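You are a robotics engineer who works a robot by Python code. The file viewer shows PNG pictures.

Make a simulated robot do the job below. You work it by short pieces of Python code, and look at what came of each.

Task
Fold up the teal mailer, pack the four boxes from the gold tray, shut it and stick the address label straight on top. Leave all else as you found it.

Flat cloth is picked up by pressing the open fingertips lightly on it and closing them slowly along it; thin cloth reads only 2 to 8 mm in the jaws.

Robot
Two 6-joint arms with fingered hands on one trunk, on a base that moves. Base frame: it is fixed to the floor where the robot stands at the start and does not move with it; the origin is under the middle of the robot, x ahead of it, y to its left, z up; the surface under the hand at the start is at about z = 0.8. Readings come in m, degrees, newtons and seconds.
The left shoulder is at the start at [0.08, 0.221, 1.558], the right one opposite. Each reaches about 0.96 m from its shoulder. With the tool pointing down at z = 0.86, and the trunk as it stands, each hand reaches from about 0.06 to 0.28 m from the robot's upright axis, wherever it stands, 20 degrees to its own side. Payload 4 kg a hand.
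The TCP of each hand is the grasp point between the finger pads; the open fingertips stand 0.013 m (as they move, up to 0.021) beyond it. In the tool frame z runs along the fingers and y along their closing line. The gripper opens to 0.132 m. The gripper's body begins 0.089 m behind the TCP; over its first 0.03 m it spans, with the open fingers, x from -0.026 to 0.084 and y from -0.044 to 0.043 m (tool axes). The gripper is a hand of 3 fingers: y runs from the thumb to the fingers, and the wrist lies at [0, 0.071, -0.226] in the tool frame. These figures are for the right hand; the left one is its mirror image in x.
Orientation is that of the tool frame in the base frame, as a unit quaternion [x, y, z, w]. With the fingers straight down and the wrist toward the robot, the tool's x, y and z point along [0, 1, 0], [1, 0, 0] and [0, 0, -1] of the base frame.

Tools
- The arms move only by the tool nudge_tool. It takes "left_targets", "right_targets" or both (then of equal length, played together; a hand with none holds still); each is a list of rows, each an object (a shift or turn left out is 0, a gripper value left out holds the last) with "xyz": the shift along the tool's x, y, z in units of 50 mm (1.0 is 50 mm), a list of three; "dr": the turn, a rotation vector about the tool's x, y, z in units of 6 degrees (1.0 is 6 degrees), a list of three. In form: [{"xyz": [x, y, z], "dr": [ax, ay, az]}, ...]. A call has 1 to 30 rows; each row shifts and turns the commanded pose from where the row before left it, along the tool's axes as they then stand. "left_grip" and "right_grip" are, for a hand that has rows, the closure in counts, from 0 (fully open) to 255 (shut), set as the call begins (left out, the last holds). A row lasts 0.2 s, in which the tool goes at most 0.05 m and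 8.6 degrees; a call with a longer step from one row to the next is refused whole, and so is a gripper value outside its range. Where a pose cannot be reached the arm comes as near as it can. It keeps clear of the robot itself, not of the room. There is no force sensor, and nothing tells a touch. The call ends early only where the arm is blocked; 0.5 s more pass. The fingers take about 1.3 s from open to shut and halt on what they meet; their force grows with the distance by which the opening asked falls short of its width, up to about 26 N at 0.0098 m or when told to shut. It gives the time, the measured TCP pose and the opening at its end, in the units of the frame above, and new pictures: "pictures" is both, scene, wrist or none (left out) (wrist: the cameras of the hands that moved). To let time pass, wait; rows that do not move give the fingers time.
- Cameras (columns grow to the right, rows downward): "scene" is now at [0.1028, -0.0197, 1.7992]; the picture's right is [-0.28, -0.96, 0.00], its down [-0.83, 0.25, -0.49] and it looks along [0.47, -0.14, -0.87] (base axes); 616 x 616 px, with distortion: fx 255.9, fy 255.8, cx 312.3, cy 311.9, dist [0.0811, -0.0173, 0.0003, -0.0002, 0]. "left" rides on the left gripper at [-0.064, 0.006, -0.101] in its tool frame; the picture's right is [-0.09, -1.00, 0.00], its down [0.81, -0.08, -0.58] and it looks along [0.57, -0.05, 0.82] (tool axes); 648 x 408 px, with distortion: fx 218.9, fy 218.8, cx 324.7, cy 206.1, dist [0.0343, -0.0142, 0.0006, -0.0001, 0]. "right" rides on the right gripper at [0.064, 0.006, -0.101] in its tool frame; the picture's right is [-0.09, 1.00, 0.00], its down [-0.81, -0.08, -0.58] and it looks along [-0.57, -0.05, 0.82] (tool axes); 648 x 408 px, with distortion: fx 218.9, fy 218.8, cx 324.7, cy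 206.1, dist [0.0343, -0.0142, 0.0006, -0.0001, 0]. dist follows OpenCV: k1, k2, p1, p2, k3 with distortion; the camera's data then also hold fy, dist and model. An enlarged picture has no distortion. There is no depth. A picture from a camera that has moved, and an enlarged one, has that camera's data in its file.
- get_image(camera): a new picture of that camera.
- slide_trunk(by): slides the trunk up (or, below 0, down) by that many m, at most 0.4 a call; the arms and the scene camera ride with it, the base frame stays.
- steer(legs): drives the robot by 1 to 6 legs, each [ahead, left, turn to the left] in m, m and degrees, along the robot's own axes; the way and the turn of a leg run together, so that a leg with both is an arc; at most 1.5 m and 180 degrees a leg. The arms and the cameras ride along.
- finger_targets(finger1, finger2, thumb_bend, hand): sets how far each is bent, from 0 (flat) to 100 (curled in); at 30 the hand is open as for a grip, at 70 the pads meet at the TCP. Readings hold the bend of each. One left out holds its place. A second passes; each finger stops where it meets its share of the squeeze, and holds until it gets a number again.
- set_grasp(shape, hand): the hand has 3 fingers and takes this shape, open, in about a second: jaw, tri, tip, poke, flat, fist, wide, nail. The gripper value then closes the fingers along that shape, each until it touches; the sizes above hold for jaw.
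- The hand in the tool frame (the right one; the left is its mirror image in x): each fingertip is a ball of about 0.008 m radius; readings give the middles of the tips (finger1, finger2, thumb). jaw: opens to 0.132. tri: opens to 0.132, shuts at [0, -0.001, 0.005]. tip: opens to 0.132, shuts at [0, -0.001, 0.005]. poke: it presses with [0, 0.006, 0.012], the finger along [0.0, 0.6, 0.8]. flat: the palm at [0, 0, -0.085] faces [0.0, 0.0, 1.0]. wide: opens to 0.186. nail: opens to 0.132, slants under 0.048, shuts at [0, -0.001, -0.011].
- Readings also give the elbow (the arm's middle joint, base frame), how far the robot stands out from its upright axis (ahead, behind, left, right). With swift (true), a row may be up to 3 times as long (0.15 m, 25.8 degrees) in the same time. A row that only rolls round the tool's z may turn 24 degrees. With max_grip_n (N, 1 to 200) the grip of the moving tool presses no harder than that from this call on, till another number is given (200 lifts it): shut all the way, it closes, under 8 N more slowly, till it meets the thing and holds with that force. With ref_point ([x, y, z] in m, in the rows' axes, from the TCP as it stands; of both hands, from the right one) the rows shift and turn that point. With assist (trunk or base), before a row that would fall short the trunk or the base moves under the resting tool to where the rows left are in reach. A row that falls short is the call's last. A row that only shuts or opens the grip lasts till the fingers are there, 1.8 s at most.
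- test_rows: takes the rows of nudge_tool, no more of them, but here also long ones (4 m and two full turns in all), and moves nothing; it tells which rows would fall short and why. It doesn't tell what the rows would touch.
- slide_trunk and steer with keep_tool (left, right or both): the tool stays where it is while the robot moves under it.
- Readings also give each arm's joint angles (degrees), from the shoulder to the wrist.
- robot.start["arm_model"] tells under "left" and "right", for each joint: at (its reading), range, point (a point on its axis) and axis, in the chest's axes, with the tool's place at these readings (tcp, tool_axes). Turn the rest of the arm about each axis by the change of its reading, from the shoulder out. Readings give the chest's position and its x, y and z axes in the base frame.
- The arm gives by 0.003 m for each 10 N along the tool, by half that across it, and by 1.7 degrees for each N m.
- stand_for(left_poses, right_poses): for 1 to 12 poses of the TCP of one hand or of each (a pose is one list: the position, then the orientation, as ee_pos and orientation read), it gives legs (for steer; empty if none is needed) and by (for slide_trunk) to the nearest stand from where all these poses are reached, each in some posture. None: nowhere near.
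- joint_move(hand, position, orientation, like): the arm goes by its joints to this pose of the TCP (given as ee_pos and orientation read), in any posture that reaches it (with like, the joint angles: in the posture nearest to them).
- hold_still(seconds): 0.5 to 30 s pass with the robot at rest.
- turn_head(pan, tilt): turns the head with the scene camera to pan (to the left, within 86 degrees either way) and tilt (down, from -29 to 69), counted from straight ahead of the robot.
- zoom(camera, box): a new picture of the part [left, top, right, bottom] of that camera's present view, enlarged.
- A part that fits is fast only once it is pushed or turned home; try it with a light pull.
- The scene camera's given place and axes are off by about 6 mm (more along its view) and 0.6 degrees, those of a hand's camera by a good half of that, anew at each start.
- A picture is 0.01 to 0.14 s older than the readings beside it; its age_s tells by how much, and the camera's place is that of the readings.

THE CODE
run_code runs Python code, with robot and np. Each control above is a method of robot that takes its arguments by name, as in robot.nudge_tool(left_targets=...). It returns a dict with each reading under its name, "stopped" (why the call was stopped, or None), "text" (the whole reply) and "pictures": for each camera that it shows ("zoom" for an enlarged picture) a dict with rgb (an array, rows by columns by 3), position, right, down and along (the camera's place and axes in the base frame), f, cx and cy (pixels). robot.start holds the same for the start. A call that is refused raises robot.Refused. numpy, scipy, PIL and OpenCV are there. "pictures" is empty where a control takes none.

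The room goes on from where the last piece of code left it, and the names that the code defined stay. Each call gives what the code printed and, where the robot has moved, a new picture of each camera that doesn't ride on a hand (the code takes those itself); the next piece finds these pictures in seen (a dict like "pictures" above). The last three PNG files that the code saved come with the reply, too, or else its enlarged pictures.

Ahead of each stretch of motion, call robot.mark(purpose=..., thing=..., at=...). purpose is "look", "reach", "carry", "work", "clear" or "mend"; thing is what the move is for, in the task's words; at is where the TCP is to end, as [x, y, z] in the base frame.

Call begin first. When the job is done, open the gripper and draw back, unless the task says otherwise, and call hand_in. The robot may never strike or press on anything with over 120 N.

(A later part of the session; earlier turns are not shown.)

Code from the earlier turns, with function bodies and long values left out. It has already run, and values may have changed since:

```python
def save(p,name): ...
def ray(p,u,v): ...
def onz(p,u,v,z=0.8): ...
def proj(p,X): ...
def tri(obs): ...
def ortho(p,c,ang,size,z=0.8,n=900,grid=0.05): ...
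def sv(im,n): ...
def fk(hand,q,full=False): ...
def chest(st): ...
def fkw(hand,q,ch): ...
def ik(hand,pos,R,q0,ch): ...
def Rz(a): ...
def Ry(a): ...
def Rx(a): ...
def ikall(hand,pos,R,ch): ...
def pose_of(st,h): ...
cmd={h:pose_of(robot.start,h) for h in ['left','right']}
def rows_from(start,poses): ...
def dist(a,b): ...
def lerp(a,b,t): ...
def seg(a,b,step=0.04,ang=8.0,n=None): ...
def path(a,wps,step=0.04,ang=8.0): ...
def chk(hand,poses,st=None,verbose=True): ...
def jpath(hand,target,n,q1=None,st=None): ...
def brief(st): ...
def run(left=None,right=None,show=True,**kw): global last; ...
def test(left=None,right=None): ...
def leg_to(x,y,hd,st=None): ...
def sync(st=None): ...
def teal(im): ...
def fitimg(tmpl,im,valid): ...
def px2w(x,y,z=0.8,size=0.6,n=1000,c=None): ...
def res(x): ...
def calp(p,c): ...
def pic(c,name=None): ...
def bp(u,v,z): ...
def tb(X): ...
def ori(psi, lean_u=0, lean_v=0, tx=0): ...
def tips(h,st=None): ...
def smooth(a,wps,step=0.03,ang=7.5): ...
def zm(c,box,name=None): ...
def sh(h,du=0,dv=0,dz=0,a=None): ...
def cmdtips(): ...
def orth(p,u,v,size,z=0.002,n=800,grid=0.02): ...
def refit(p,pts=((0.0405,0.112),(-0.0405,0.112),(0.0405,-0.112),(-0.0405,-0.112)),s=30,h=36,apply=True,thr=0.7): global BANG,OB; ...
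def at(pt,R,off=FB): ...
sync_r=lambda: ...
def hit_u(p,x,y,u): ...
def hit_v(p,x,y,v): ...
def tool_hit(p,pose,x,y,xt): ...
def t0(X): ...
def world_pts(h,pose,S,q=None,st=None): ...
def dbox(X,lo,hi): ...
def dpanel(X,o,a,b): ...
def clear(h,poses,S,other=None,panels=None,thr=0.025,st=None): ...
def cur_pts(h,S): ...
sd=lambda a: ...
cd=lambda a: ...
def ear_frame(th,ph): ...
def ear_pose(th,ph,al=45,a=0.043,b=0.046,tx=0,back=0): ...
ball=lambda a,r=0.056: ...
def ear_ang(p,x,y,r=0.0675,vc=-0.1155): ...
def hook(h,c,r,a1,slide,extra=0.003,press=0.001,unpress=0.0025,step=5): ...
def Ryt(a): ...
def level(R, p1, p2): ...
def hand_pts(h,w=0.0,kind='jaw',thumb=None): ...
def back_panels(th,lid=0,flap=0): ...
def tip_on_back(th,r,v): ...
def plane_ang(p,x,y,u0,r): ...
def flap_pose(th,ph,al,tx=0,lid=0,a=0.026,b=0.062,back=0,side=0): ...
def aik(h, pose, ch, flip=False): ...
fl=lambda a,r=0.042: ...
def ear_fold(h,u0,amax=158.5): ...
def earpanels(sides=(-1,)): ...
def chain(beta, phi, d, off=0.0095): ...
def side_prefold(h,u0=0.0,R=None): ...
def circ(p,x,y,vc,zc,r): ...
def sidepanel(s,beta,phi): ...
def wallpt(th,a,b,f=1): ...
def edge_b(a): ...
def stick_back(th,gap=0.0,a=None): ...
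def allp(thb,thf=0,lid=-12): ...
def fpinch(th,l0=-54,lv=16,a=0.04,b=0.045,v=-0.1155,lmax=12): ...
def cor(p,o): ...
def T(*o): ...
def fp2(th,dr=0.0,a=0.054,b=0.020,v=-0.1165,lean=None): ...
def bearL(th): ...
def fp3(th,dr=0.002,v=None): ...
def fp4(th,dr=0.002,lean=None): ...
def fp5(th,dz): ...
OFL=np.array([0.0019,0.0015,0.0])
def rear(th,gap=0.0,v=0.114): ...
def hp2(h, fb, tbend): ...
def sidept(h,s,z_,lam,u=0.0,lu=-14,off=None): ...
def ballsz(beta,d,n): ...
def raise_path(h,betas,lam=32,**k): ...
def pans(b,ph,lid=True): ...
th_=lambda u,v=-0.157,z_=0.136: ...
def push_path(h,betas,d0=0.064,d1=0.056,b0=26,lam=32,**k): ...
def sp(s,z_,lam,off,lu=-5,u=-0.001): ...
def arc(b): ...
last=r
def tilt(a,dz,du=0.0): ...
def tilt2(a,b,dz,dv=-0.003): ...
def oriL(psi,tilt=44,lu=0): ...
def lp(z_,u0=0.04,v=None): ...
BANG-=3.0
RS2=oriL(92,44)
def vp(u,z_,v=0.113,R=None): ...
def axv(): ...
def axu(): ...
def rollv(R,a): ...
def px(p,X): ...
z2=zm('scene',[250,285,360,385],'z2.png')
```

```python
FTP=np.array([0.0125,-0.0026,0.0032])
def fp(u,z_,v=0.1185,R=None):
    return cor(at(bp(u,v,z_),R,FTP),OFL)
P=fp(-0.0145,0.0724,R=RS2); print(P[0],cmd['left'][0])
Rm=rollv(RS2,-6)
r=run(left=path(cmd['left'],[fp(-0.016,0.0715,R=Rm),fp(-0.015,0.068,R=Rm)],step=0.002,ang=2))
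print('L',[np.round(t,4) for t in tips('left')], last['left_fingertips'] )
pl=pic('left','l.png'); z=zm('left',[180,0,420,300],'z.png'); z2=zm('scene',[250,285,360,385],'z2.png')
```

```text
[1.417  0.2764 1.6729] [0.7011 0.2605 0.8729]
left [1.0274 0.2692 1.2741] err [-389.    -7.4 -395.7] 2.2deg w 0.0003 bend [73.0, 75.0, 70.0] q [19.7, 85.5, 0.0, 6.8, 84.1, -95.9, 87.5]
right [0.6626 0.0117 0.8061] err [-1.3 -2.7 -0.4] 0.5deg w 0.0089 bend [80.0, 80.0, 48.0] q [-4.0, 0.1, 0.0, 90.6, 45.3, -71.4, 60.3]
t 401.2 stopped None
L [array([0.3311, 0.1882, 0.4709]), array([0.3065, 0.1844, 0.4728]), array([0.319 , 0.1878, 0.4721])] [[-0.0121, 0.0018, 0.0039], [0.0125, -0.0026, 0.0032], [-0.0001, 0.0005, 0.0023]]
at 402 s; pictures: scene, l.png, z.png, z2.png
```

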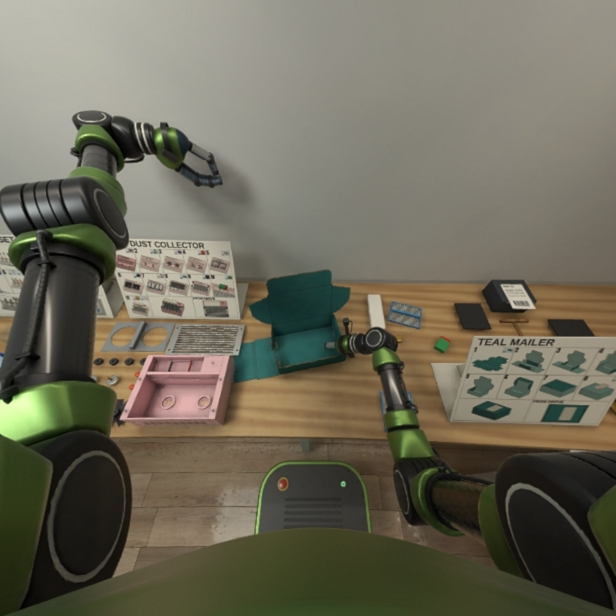

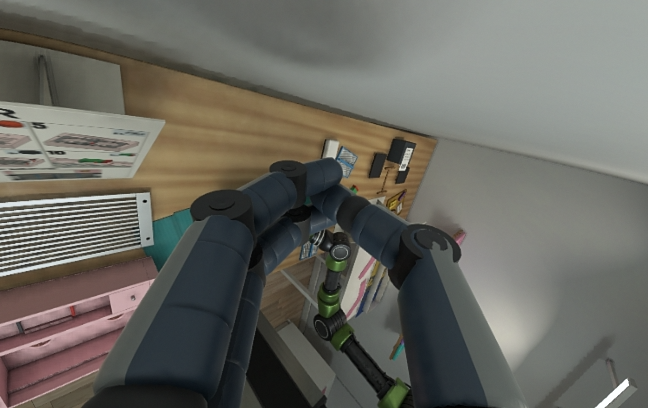

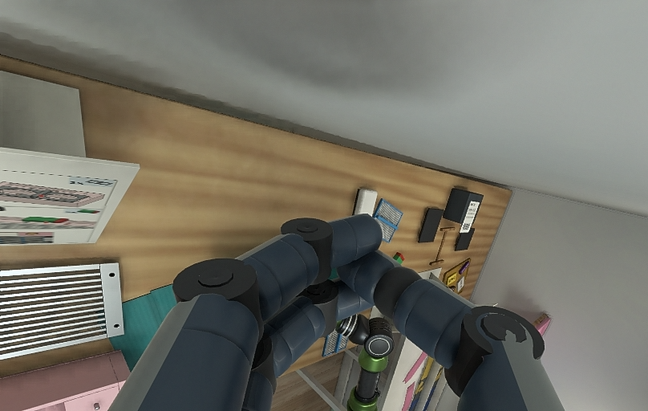

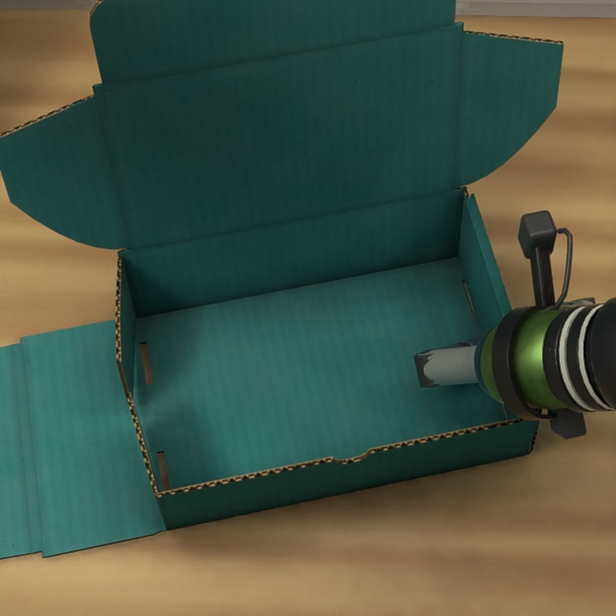

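```python
print(last['text'][:600])
_run0=run
def run(left=None,right=None,lim=0.15,**kw):
    for h,P in (('left',left),('right',right)):
        if P:
            d=max(np.linalg.norm(p[0]-cmd[h][0]) for p in P)
            if d>lim: raise ValueError(f'{h}: target {d:.3f} m away, over the limit {lim}')
            zmin=min(p[0][2] for p in P)
            if zmin<0.785: raise ValueError(f'{h}: z {zmin:.3f} too low')
    return _run0(left=left,right=right,**kw)
keepR=cmd['right']
sync()
print('cmdL',cmd['left'][0],'cmdR',cmd['right'][0],keepR[0])
cmd['right']=keepR
def fp(u,z_,v=0.1185,R=None):
    return cor(at((u,v,z_),R,FTP),OFL)
print(fp(-0.0145,0.0724,R=RS2)[0])
a=zm('scene',[90,225,370,435],'a.png')
b=zm('scene',[225,300,315,390],'b.png')
c=zm('scene',[280,295,360,375],'c.png')
```

```text
time: 401.2
left_ee_pos: [1.0274, 0.2692, 1.2741]
left_orientation: [0.073, 0.924, -0.376, 0.007]
left_grip_width: 0.0003
left_shape: jaw
left_bend: [73.0, 75.0, 70.0]
left_fingertips: [[-0.0121, 0.0018, 0.0039], [0.0125, -0.0026, 0.0032], [-0.0001, 0.0005, 0.0023]]
left_joint angles: [19.7, 85.5, 0.0, 6.8, 84.1, -95.9, 87.5]
left_elbow: [0.6971, 0.4847, 1.4149]
left hand out of reach, approached as far as the arm can: row 5 (row 5: the arm is stretched; short by 0.004 m and 0.0 degrees)
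right_ee_pos: [0.6626, 0.0117, 0.8061]
right_orientation: [0.955, -0.063, 0.288, 0.041]
right_grip_width: 0
cmdL [1.0274 0.2692 1.2741] cmdR [0.6626 0.0117 0.8061] [0.6639 0.0144 0.8065]
[0.7018 0.2624 0.8729]
at 404 s; pictures: a.png, b.png, c.png
```

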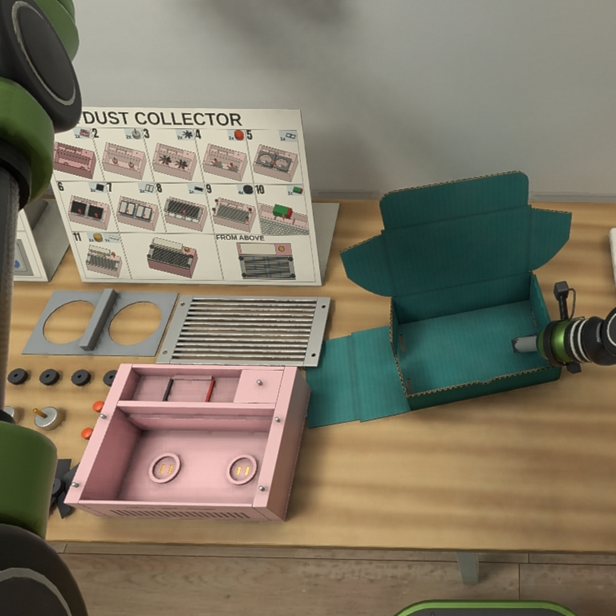

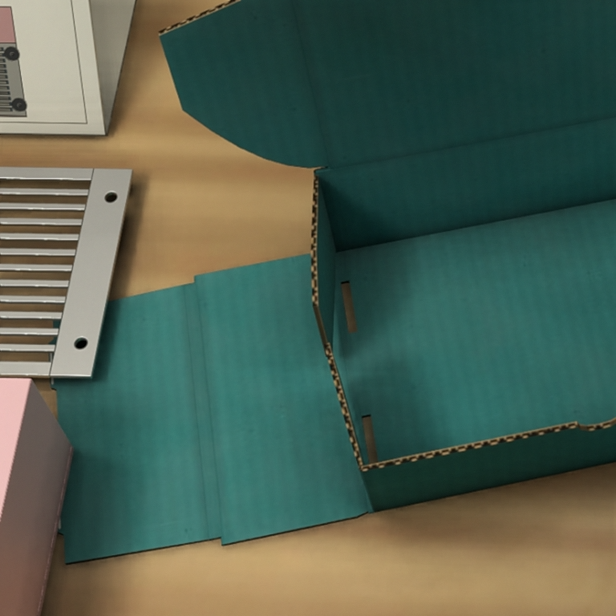

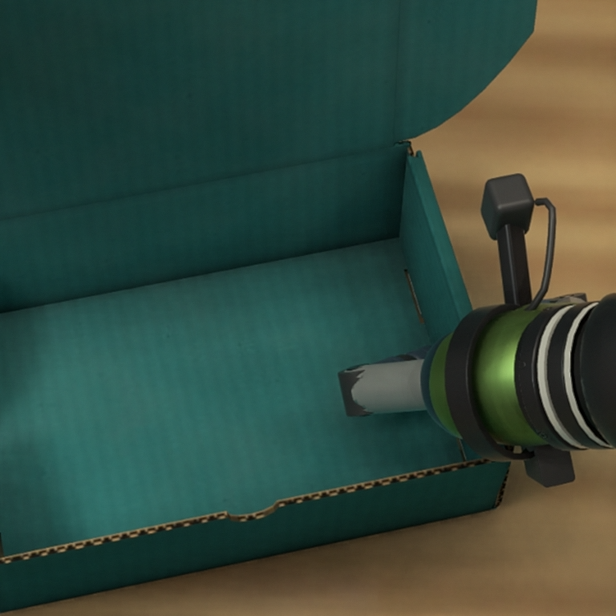

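```python
z3b=zm('scene',[325,310,350,335],'z3.png')
pr=pic('right','r.png')
def fitB(obs):
    # obs: (pic,x,y,u,v,z)
    W=np.array([np.ravel(onz(p,x,y,0.8+zz))[:2] for p,x,y,u,v,zz in obs]); Q=np.array([[u,v] for p,x,y,u,v,zz in obs])
    Wc,Qc=W.mean(0),Q.mean(0); H=(Q-Qc).T@(W-Wc); a=np.arctan2(H[0,1]-H[1,0],H[0,0]+H[1,1])
    Rz=np.array([[np.cos(a),-np.sin(a)],[np.sin(a),np.cos(a)]]); o=Wc-Rz@Qc
    return o,np.degrees(a),np.round((W-(Q@Rz.T+o))*1000,1)
import inspect
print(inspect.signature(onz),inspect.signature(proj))
print(onz(b,345,282,0.8025))
for nm,p,x,y,zz in [('slotLB_far',b,345.5,282,0.0025),('slotLB_near',b,352.5,332,0.0025),('slotLF_far',b,366,415,0.0025),('sidefront',b,222,545,0.001),('sideback',b,195,276,0.0025),('FLbot',b,372,512,0.0),('slotRB_far',c,407,270,0.0025),('FRbot',c,499,508,0.0),('BRin',c,399,237,0.0025),('BLin',b,336,250,0.0025)]:
    print(nm,np.round(tb(np.ravel(onz(p,x,y,0.8+zz))),4))
```

```text
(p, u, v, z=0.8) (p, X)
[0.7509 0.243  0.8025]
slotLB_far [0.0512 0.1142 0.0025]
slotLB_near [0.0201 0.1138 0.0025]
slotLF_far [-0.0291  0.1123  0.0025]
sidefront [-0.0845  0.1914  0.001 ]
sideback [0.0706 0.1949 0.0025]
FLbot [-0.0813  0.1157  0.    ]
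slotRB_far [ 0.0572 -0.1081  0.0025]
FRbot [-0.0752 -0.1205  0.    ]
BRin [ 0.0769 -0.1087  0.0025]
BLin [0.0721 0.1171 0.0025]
at 407 s; pictures: z3.png, r.png
```

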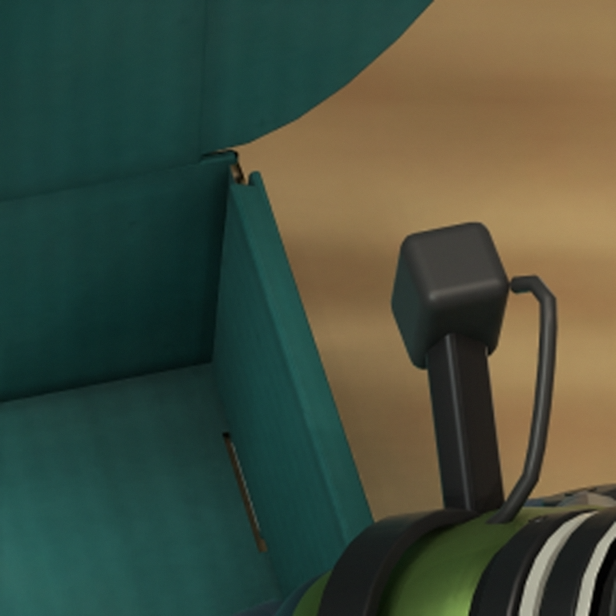

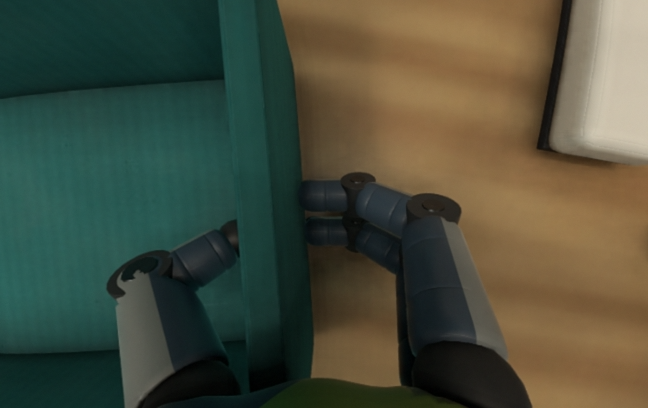

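```python
o_new=bp(-0.0017,0.001,0); x_old=bp(1,0,0)-bp(0,0,0)
OB=o_new.copy(); BANG=BANG+1.45
print(OB,BANG,bp(1,0,0)-bp(0,0,0),x_old)
RS2=oriL(92,44)
A=cmd['left']
w1=vp(0.10,0.42,v=0.17,R=RS2); w2=vp(-0.03,0.30,v=0.135,R=RS2); w3=vp(-0.01,0.13,v=0.12,R=RS2); w4=vp(0.015,0.095,v=0.119,R=RS2)
PL=path(A,[w1,w2,w3,w4],step=0.045)
print(len(PL),[np.round(tb(p[0]),3) for p in (w1,w2,w3,w4)])
```

```text
[0.6788 0.1407 0.8   ] -8.724491574733504 [ 0.9884 -0.1517  0.    ] [ 0.9843 -0.1766  0.    ]
16 [array([0.09 , 0.172, 0.424]), array([-0.04 ,  0.137,  0.304]), array([-0.02 ,  0.122,  0.134]), array([0.005, 0.121, 0.099])]
at 407 s; pictures: none, as the robot has not moved
```

```python
robot.mark(purpose='mend',thing='teal mailer (bring the left hand back over the left ears)',at=list(map(float,w4[0])))
r=run(left=PL,lim=0.6)
print('L',[np.round(t,4) for t in tips('left')])
pl=pic('left','l.png'); z=zm('left',[375,45,455,125],'z.png'); zS=zm('scene',[325,310,350,335],'z3.png')
```

```text
left [0.7021 0.2603 0.8978] err [ 0.3  0.4 -1.1] 0.3deg w 0.0003 bend [73.0, 75.0, 70.0] q [17.5, 3.6, 0.0, 89.3, 84.1, -93.5, 92.1]
right [0.6626 0.0114 0.8062] err [-1.3 -3.  -0.3] 0.5deg w 0.009 bend [80.0, 80.0, 48.0] q [-4.0, 0.3, 0.0, 90.5, 45.2, -71.5, 60.4]
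t 412.0 stopped None
L [array([0.017 , 0.1207, 0.0938]), array([-0.0075,  0.1172,  0.0972]), array([0.005 , 0.1205, 0.0958])]
at 413 s; pictures: scene, l.png, z.png, z3.png
```

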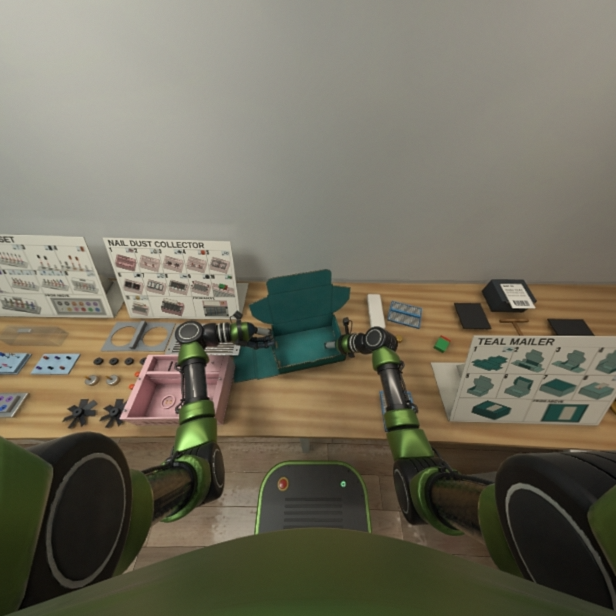

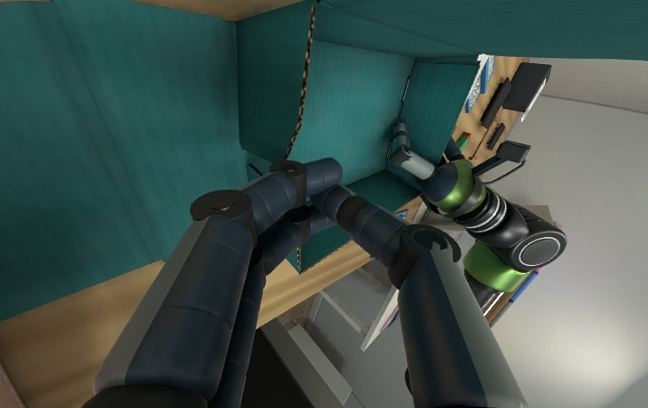

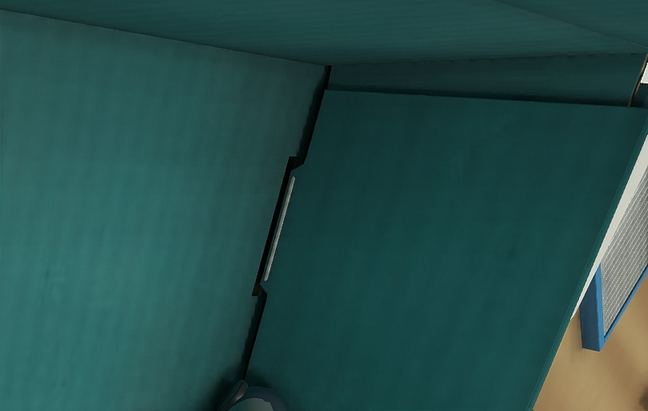

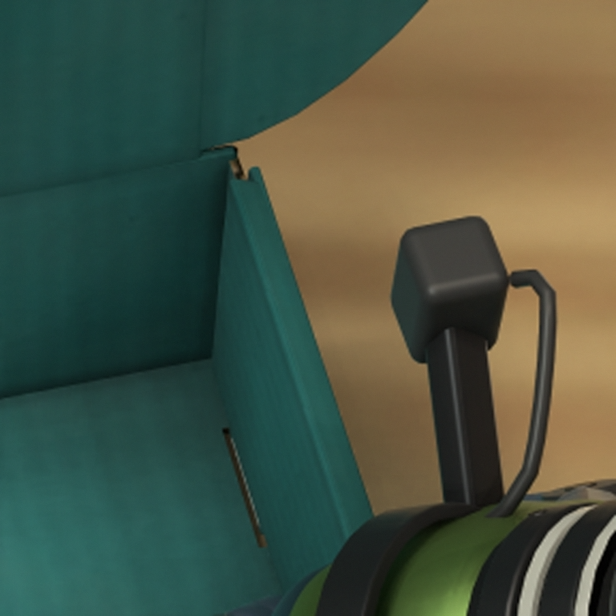

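```python
robot.mark(purpose='work',thing='teal mailer right inner wall (check whether the tabs hold)',at=list(map(float,cmd['right'][0])))
r=robot.finger_targets(finger1=78,finger2=78,thumb_bend=44,hand='right'); last=r
print(r['text'])
print('R',[np.round(t,4) for t in tips('right')])
pl=pic('left','l.png'); z=zm('left',[375,45,475,165],'z.png'); zS=zm('scene',[325,310,350,335],'z3.png')
```

```text
time: 413.5
left_ee_pos: [0.7023, 0.2613, 0.8983]
left_orientation: [0.056, 0.926, -0.373, -0.019]
left_grip_width: 0.0003
left_shape: jaw
left_bend: [73.0, 75.0, 70.0]
left_fingertips: [[-0.0121, 0.0018, 0.0039], [0.0125, -0.0026, 0.0032], [-0.0001, 0.0005, 0.0023]]
left_joint angles: [17.5, 3.7, 0.0, 89.1, 84.0, -93.5, 92.0]
left_elbow: [0.3825, 0.4912, 1.0319]
right_ee_pos: [0.6618, 0.0097, 0.8137]
right_orientation: [0.954, -0.063, 0.292, 0.035]
right_grip_width: 0.011
right_shape: fingers
right_bend: [79.0, 79.0, 48.0]
right_fingertips: [[0.0121, -0.0089, -0.0058], [-0.0122, -0.0093, -0.0049], [-0.0003, -0.0321, -0.0031]]
right_joint angles: [-3.5, 0.3, 0.0, 91.2, 46.0, -72.3, 60.3]
right_elbow: [0.2007, 0.0726, 1.0313]
trunk travel left (down, up): [-0.655, 0.185]
robot x, y, heading: [0.1693, 0.3166, -21.2]
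stands out: [0.591, 0.29, 0.394, 0.297]
chest position: [0.1674, 0.3154, 1.4062]
chest axes: [[0.9326, -0.361, -0.0003], [0.361, 0.9326, 0.0], [0.0003, -0.0001, 1.0]]
head pan, tilt: [0.1, 55.1]
R [array([ 0.0097, -0.1228,  0.025 ]), array([-0.0099, -0.123 ,  0.0106]), array([ 0.0007, -0.0999,  0.0151])]
at 414 s; pictures: scene, l.png, z.png, z3.png
```

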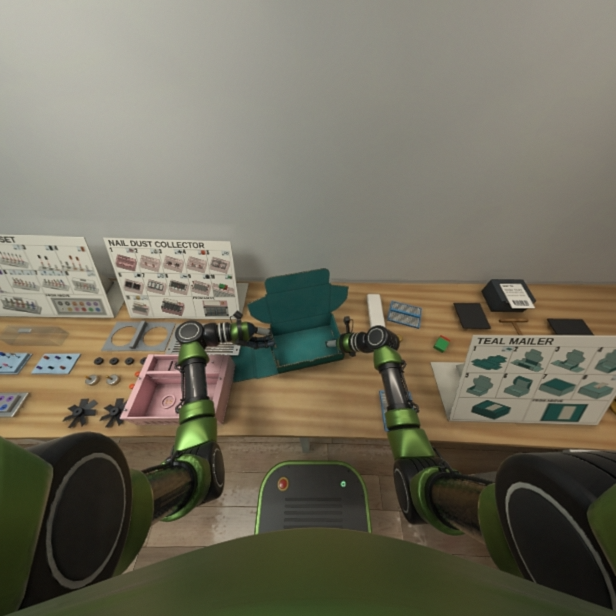

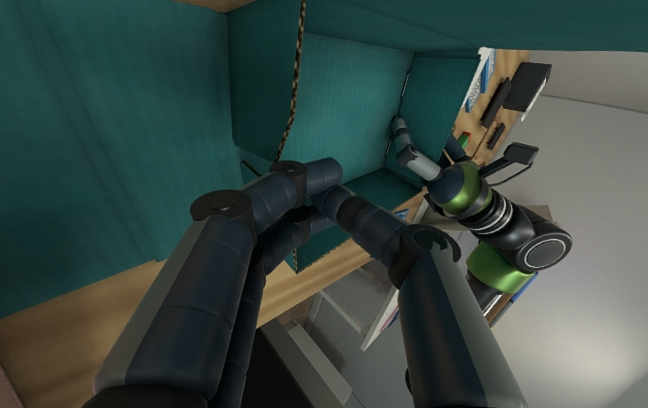

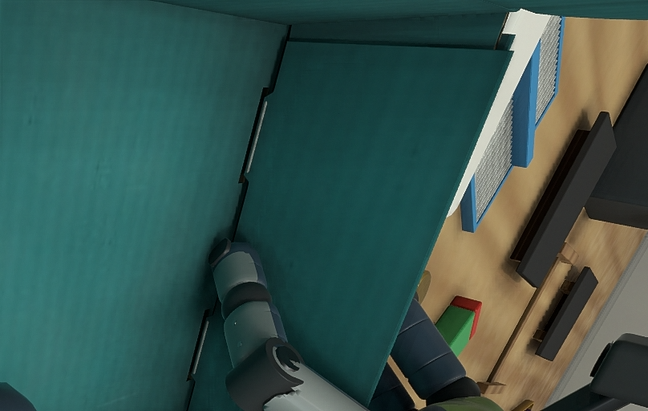

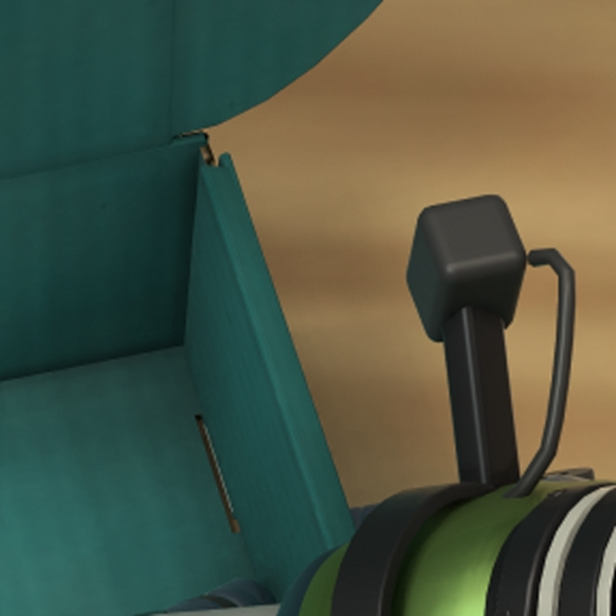

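```python
P=(cmd['right'][0]+np.array([0,0,0.011]),cmd['right'][1])
r=run(right=path(cmd['right'],[P],step=0.006)+[P]*2)
print(last['right_fingertips'],last['right_shape'])
print('R',[np.round(t,4) for t in tips('right')])
pl=pic('left','l.png'); z=zm('left',[375,45,475,165],'z.png'); zS=zm('scene',[325,310,350,335],'z3.png')
```

```text
left [0.7041 0.2605 0.8982] err [ 2.3  0.6 -0.7] 0.4deg w 0.0003 bend [73.0, 75.0, 70.0] q [17.6, 3.5, 0.0, 89.4, 84.0, -93.5, 92.1]
right [0.6618 0.0121 0.8164] err [-2.1 -2.3 -1.1] 0.5deg w 0.0313 bend [76.0, 77.0, 48.0] q [-4.0, 0.1, 0.0, 92.5, 44.9, -72.8, 61.6]
t 417.3 stopped None
[[0.0126, -0.0008, -0.006], [-0.0122, -0.0011, -0.0063], [-0.0004, -0.0444, 0.0007]] fingers
R [array([ 0.0098, -0.1283,  0.0283]), array([-0.011 , -0.1288,  0.0148]), array([ 0.0023, -0.0854,  0.0137])]
at 418 s; pictures: scene, l.png, z.png, z3.png
```

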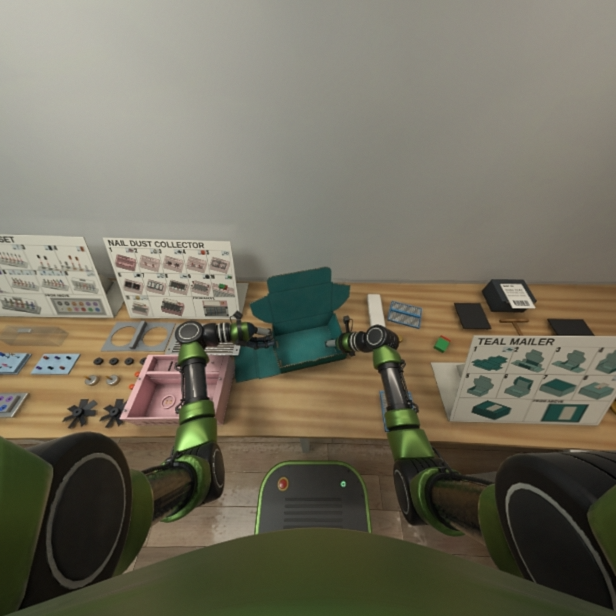

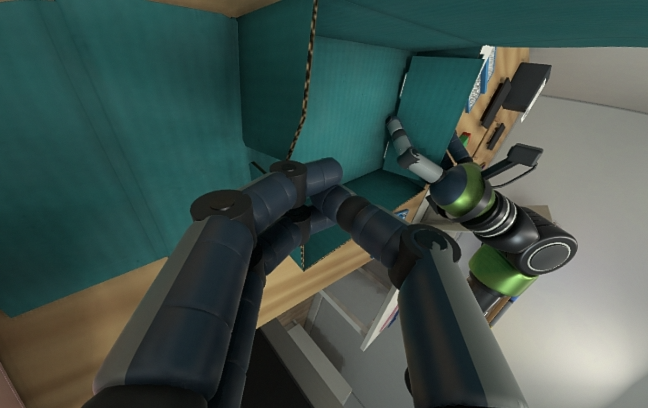

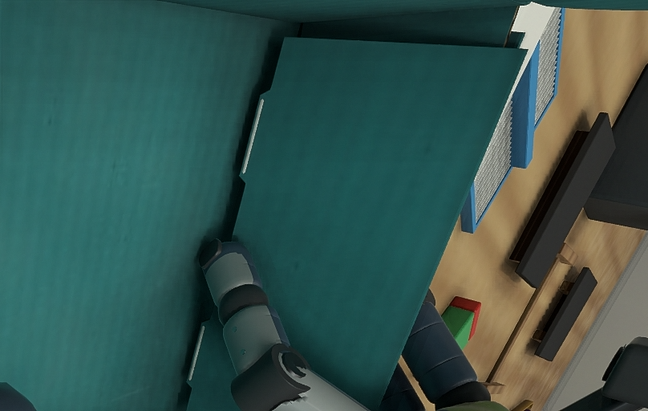

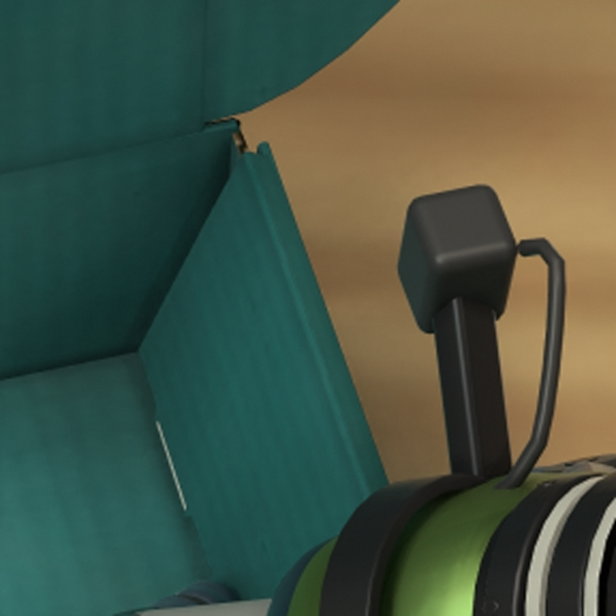

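```python
from PIL import Image, ImageDraw
def ovl(p,segs,name,col=(255,60,60)):
    im=Image.fromarray(p['rgb']).convert('RGB'); d=ImageDraw.Draw(im)
    for s in segs:
        q=[tuple(np.ravel(proj(p,bp(*x)))) for x in s]
        d.line(q,fill=col,width=1)
    im.save(name)
def slot(su,sv): return [(su*0.025,sv*0.10975,0.0025),(su*0.056,sv*0.10975,0.0025),(su*0.056,sv*0.11425,0.0025),(su*0.025,sv*0.11425,0.0025),(su*0.025,sv*0.10975,0.0025)]
SEG=[slot(a,b) for a in (1,-1) for b in (1,-1)]+[[(0.07525,0.114,0.0025),(0.07525,-0.111,0.0025)],[(-0.07775,0.1165,0),(-0.07775,-0.119,0)],[(-0.078,0.1175,0.0025),(-0.078,0.192,0.0025)],[(0.078,0.192,0.0025),(-0.078,0.192,0.0025)]]
z2=zm('scene',[240,290,360,390]); ovl(z2,SEG,'o.png')
pr=pic('right','r.png')
```

```text
at 420 s; pictures: o.png, r.png
```

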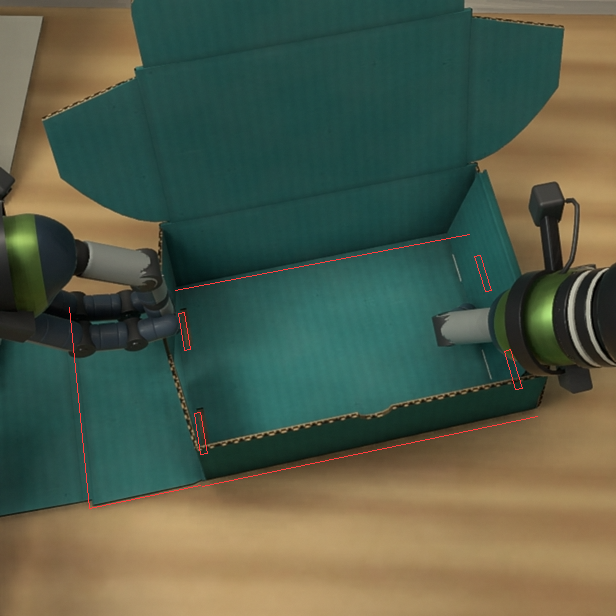

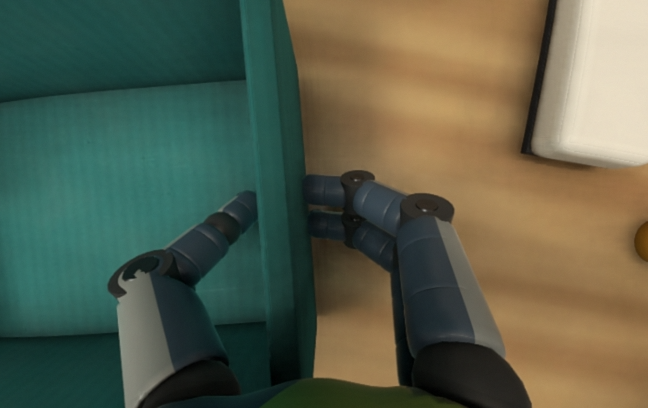

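```python
robot.mark(purpose='work',thing='teal mailer right inner wall (press out against the ears)',at=list(map(float,cmd['right'][0]-np.array([0,0,0.009]))))
P0=cmd['right']; P=(P0[0]+np.array([0,0,-0.009]),P0[1])
r=run(right=[P0]*3+path(P0,[P],step=0.003)+[P]*2,right_grip=255,max_grip_n=200)
print(last['right_fingertips'],last['right_shape'])
print('R',[np.round(t,4) for t in tips('right')])
pl=pic('left','l.png'); z=zm('left',[375,45,475,165],'z.png'); z2=zm('scene',[240,290,360,390]); ovl(z2,SEG,'o.png')
```

```text
left [0.7032 0.2605 0.8989] err [ 1.4  0.6 -0. ] 0.5deg w 0.0003 bend [73.0, 75.0, 70.0] q [17.5, 3.6, 0.0, 89.1, 84.0, -93.5, 92.0]
right [0.6632 0.0116 0.8131] err [-0.7 -2.8  4.6] 1.2deg w 0.0223 bend [78.0, 78.0, 48.0] q [-3.5, 0.3, 0.0, 91.1, 46.2, -72.3, 60.3]
t 421.8 stopped None
[[0.0125, -0.0012, -0.0101], [-0.0122, -0.0013, -0.0113], [0.0008, -0.0371, -0.0031]] nail
R [array([ 0.0088, -0.1283,  0.0284]), array([-0.0123, -0.1288,  0.0156]), array([ 0.0027, -0.0928,  0.0151])]
at 422 s; pictures: scene, l.png, z.png, o.png
```

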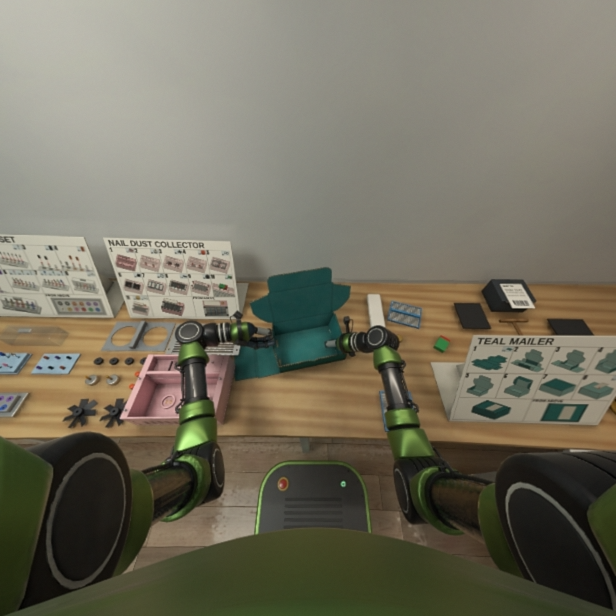

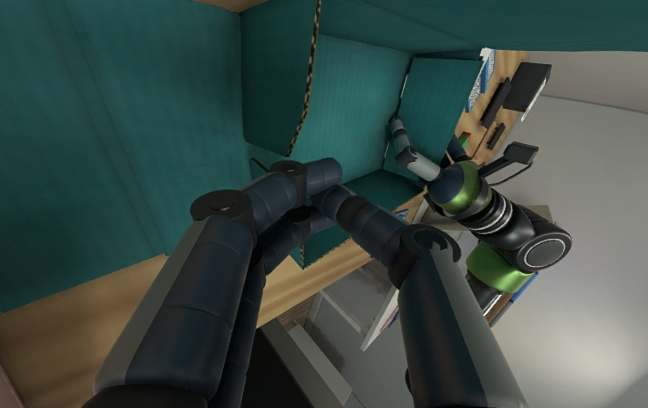

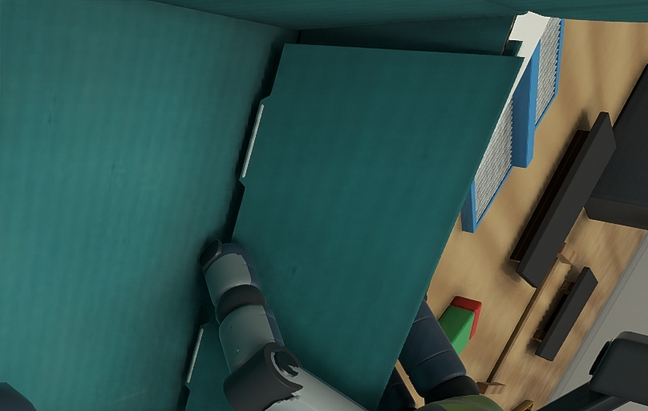

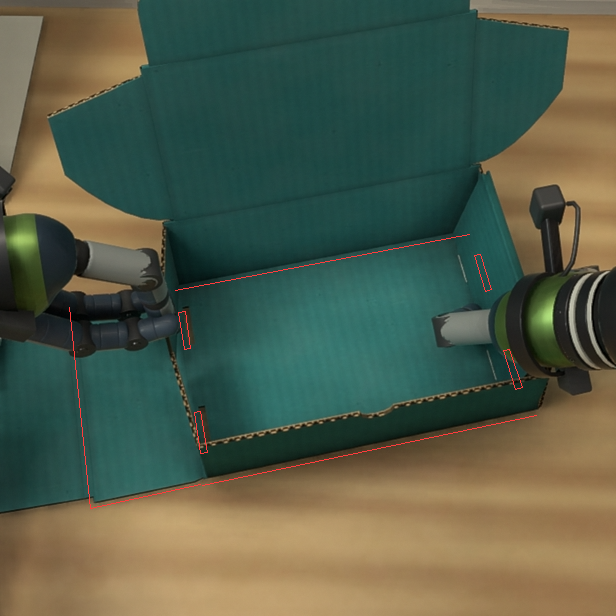

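```python
P0=cmd['right']; P=(P0[0]+np.array([0,0,0.005]),P0[1])
r=run(right=path(P0,[P],step=0.002)+[P]*4)
print(last['right_fingertips'],last['right_shape'])
print('R',[np.round(t,4) for t in tips('right')])
pl=pic('left','l.png'); z=zm('left',[375,45,475,165],'z.png'); z2=zm('scene',[240,290,360,390]); ovl(z2,SEG,'o.png')
```

```text
left [0.7035 0.2622 0.8994] err [1.7 2.3 0.5] 0.4deg w 0.0003 bend [73.0, 75.0, 70.0] q [17.5, 3.6, 0.0, 89.3, 84.0, -93.5, 92.1]
right [0.6629 0.0118 0.8132] err [-1.  -2.6 -0.3] 1.0deg w 0.0223 bend [78.0, 78.0, 48.0] q [-3.7, 0.2, 0.0, 91.6, 45.7, -72.4, 60.9]
t 425.8 stopped None
[[0.0118, 0.0003, -0.0101], [-0.0122, -0.0013, -0.0113], [0.0008, -0.0371, -0.0031]] nail
R [array([ 0.008 , -0.1296,  0.0282]), array([-0.0126, -0.1286,  0.0158]), array([ 0.0024, -0.0927,  0.015 ])]
at 426 s; pictures: scene, l.png, z.png, o.png
```

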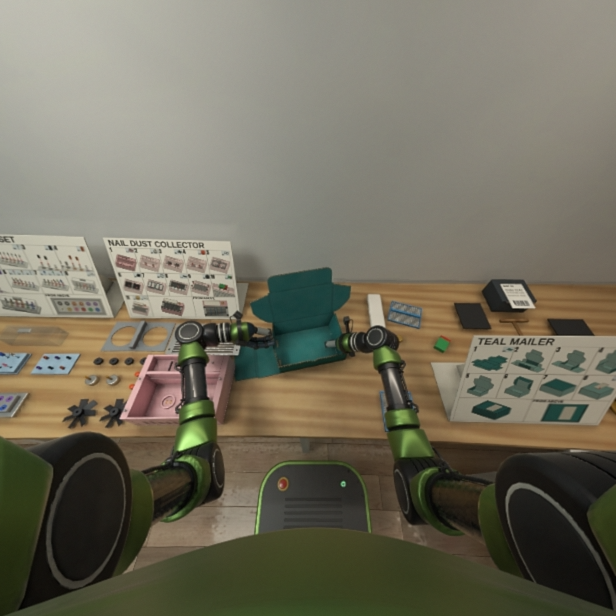

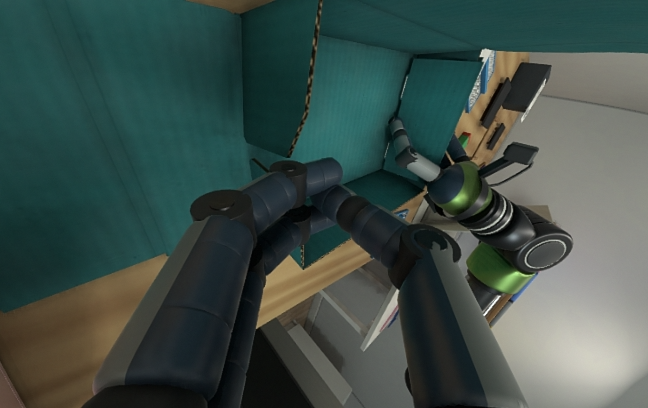

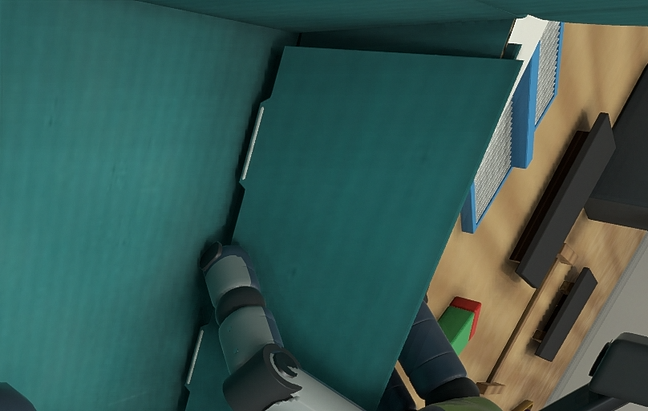

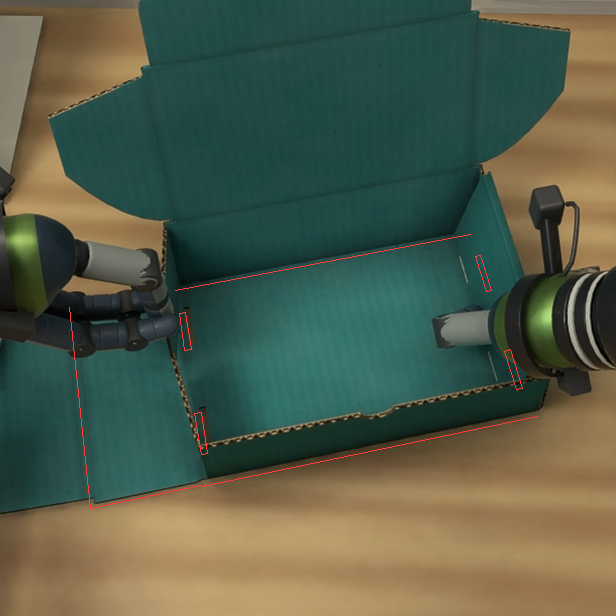

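```python
z=zm('left',[375,100,435,160],'z.png'); pr=pic('right','r.png'); z3=zm('scene',[318,315,353,365],'z3.png')
```

```text
at 429 s; pictures: z.png, r.png, z3.png
```

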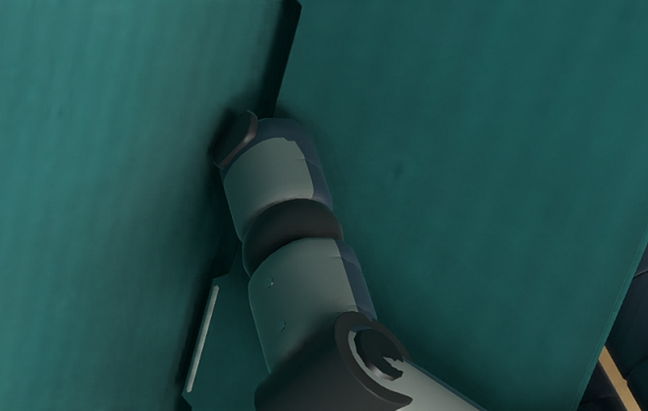

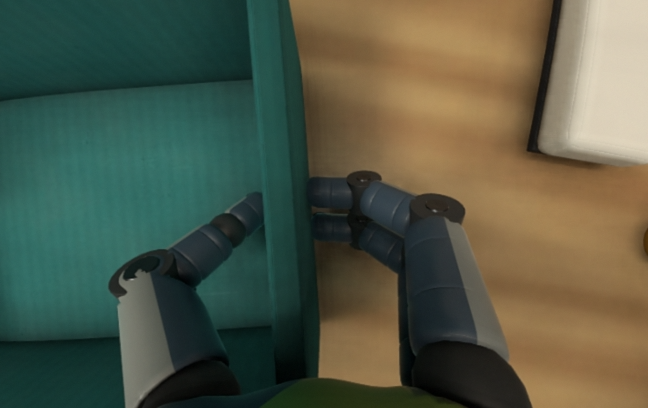

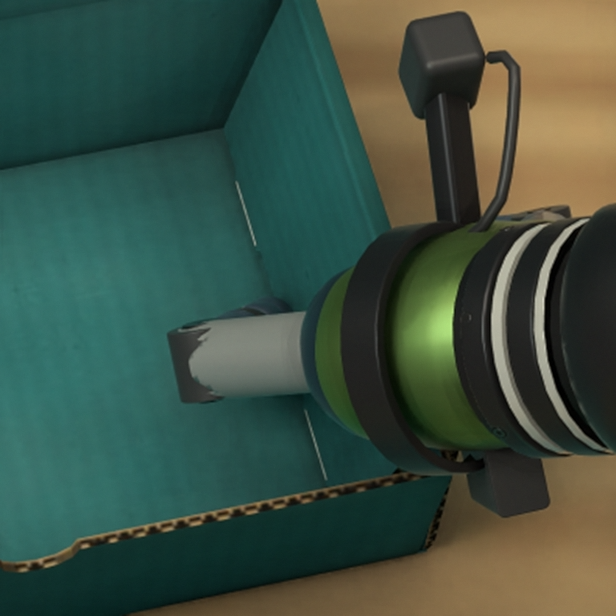

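```python
robot.mark(purpose='mend',thing='teal mailer right wall (free the thumb nail from the floor)',at=list(map(float,cmd['right'][0]+np.array([0,0,0.006]))))
P0=cmd['right']; P=(P0[0]+np.array([0,0,0.006]),P0[1])
r=run(right=path(P0,[P],step=0.003))
r=robot.finger_targets(thumb_bend=43,hand='right'); last=r
print(last['right_fingertips'],last['right_shape'],last['right_bend'],last['right_ee_pos'])
print('R',[np.round(t,4) for t in tips('right')])
z=zm('left',[365,45,475,175],'z.png'); z2=zm('scene',[240,290,360,390]); ovl(z2,SEG,'o.png')
```

```text
left [0.7035 0.262  0.8993] err [1.7 2.1 0.4] 0.4deg w 0.0003 bend [73.0, 75.0, 70.0] q [17.6, 3.6, 0.0, 89.3, 84.0, -93.5, 92.1]
right [0.6617 0.012  0.8168] err [-2.2 -2.4 -2.7] 0.3deg w 0.0222 bend [78.0, 78.0, 48.0] q [-4.0, 0.0, 0.0, 92.7, 44.9, -72.9, 61.8]
t 429.6 stopped None
[[0.0119, 0.0032, -0.0082], [-0.0126, 0.0018, -0.0089], [-0.0001, -0.0416, -0.0001]] fingers [76.0, 76.0, 48.0] [0.6618, 0.0121, 0.8175]
R [array([ 0.008 , -0.1322,  0.0311]), array([-0.0127, -0.1316,  0.0179]), array([ 0.0022, -0.0881,  0.0157])]
at 431 s; pictures: scene, z.png, o.png
```

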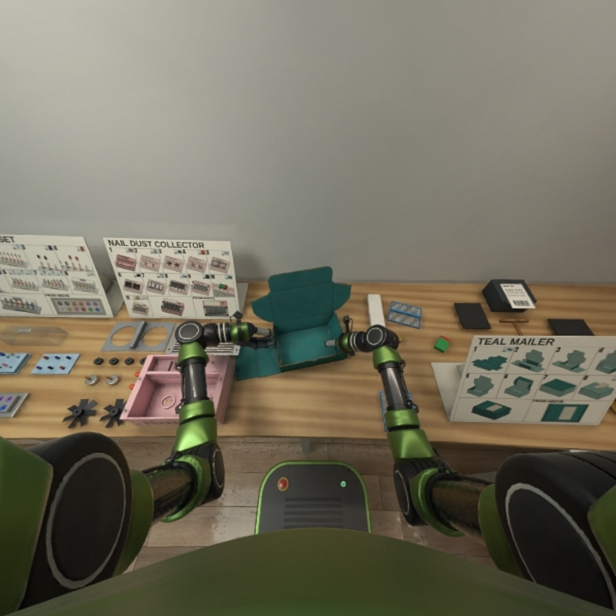

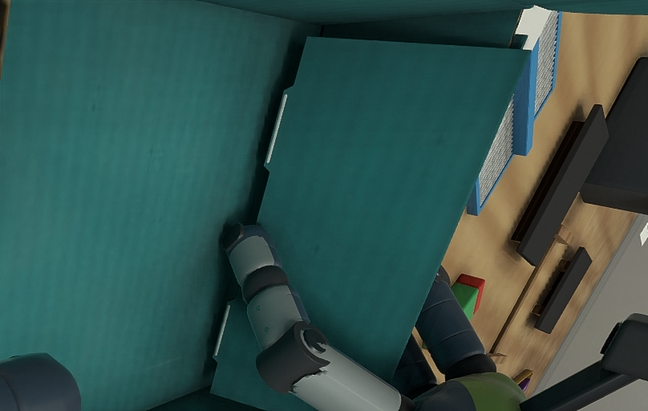

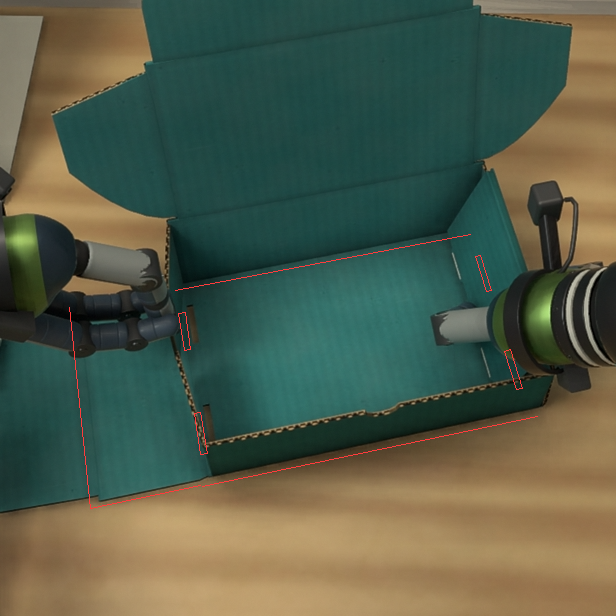

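```python
Image.fromarray(z2['rgb']).save('a.png')
zz=zm('scene',[262,335,302,380],'b.png')
zr=zm('scene',[315,335,355,375],'c.png')
```

```text
at 434 s; pictures: a.png, b.png, c.png
```

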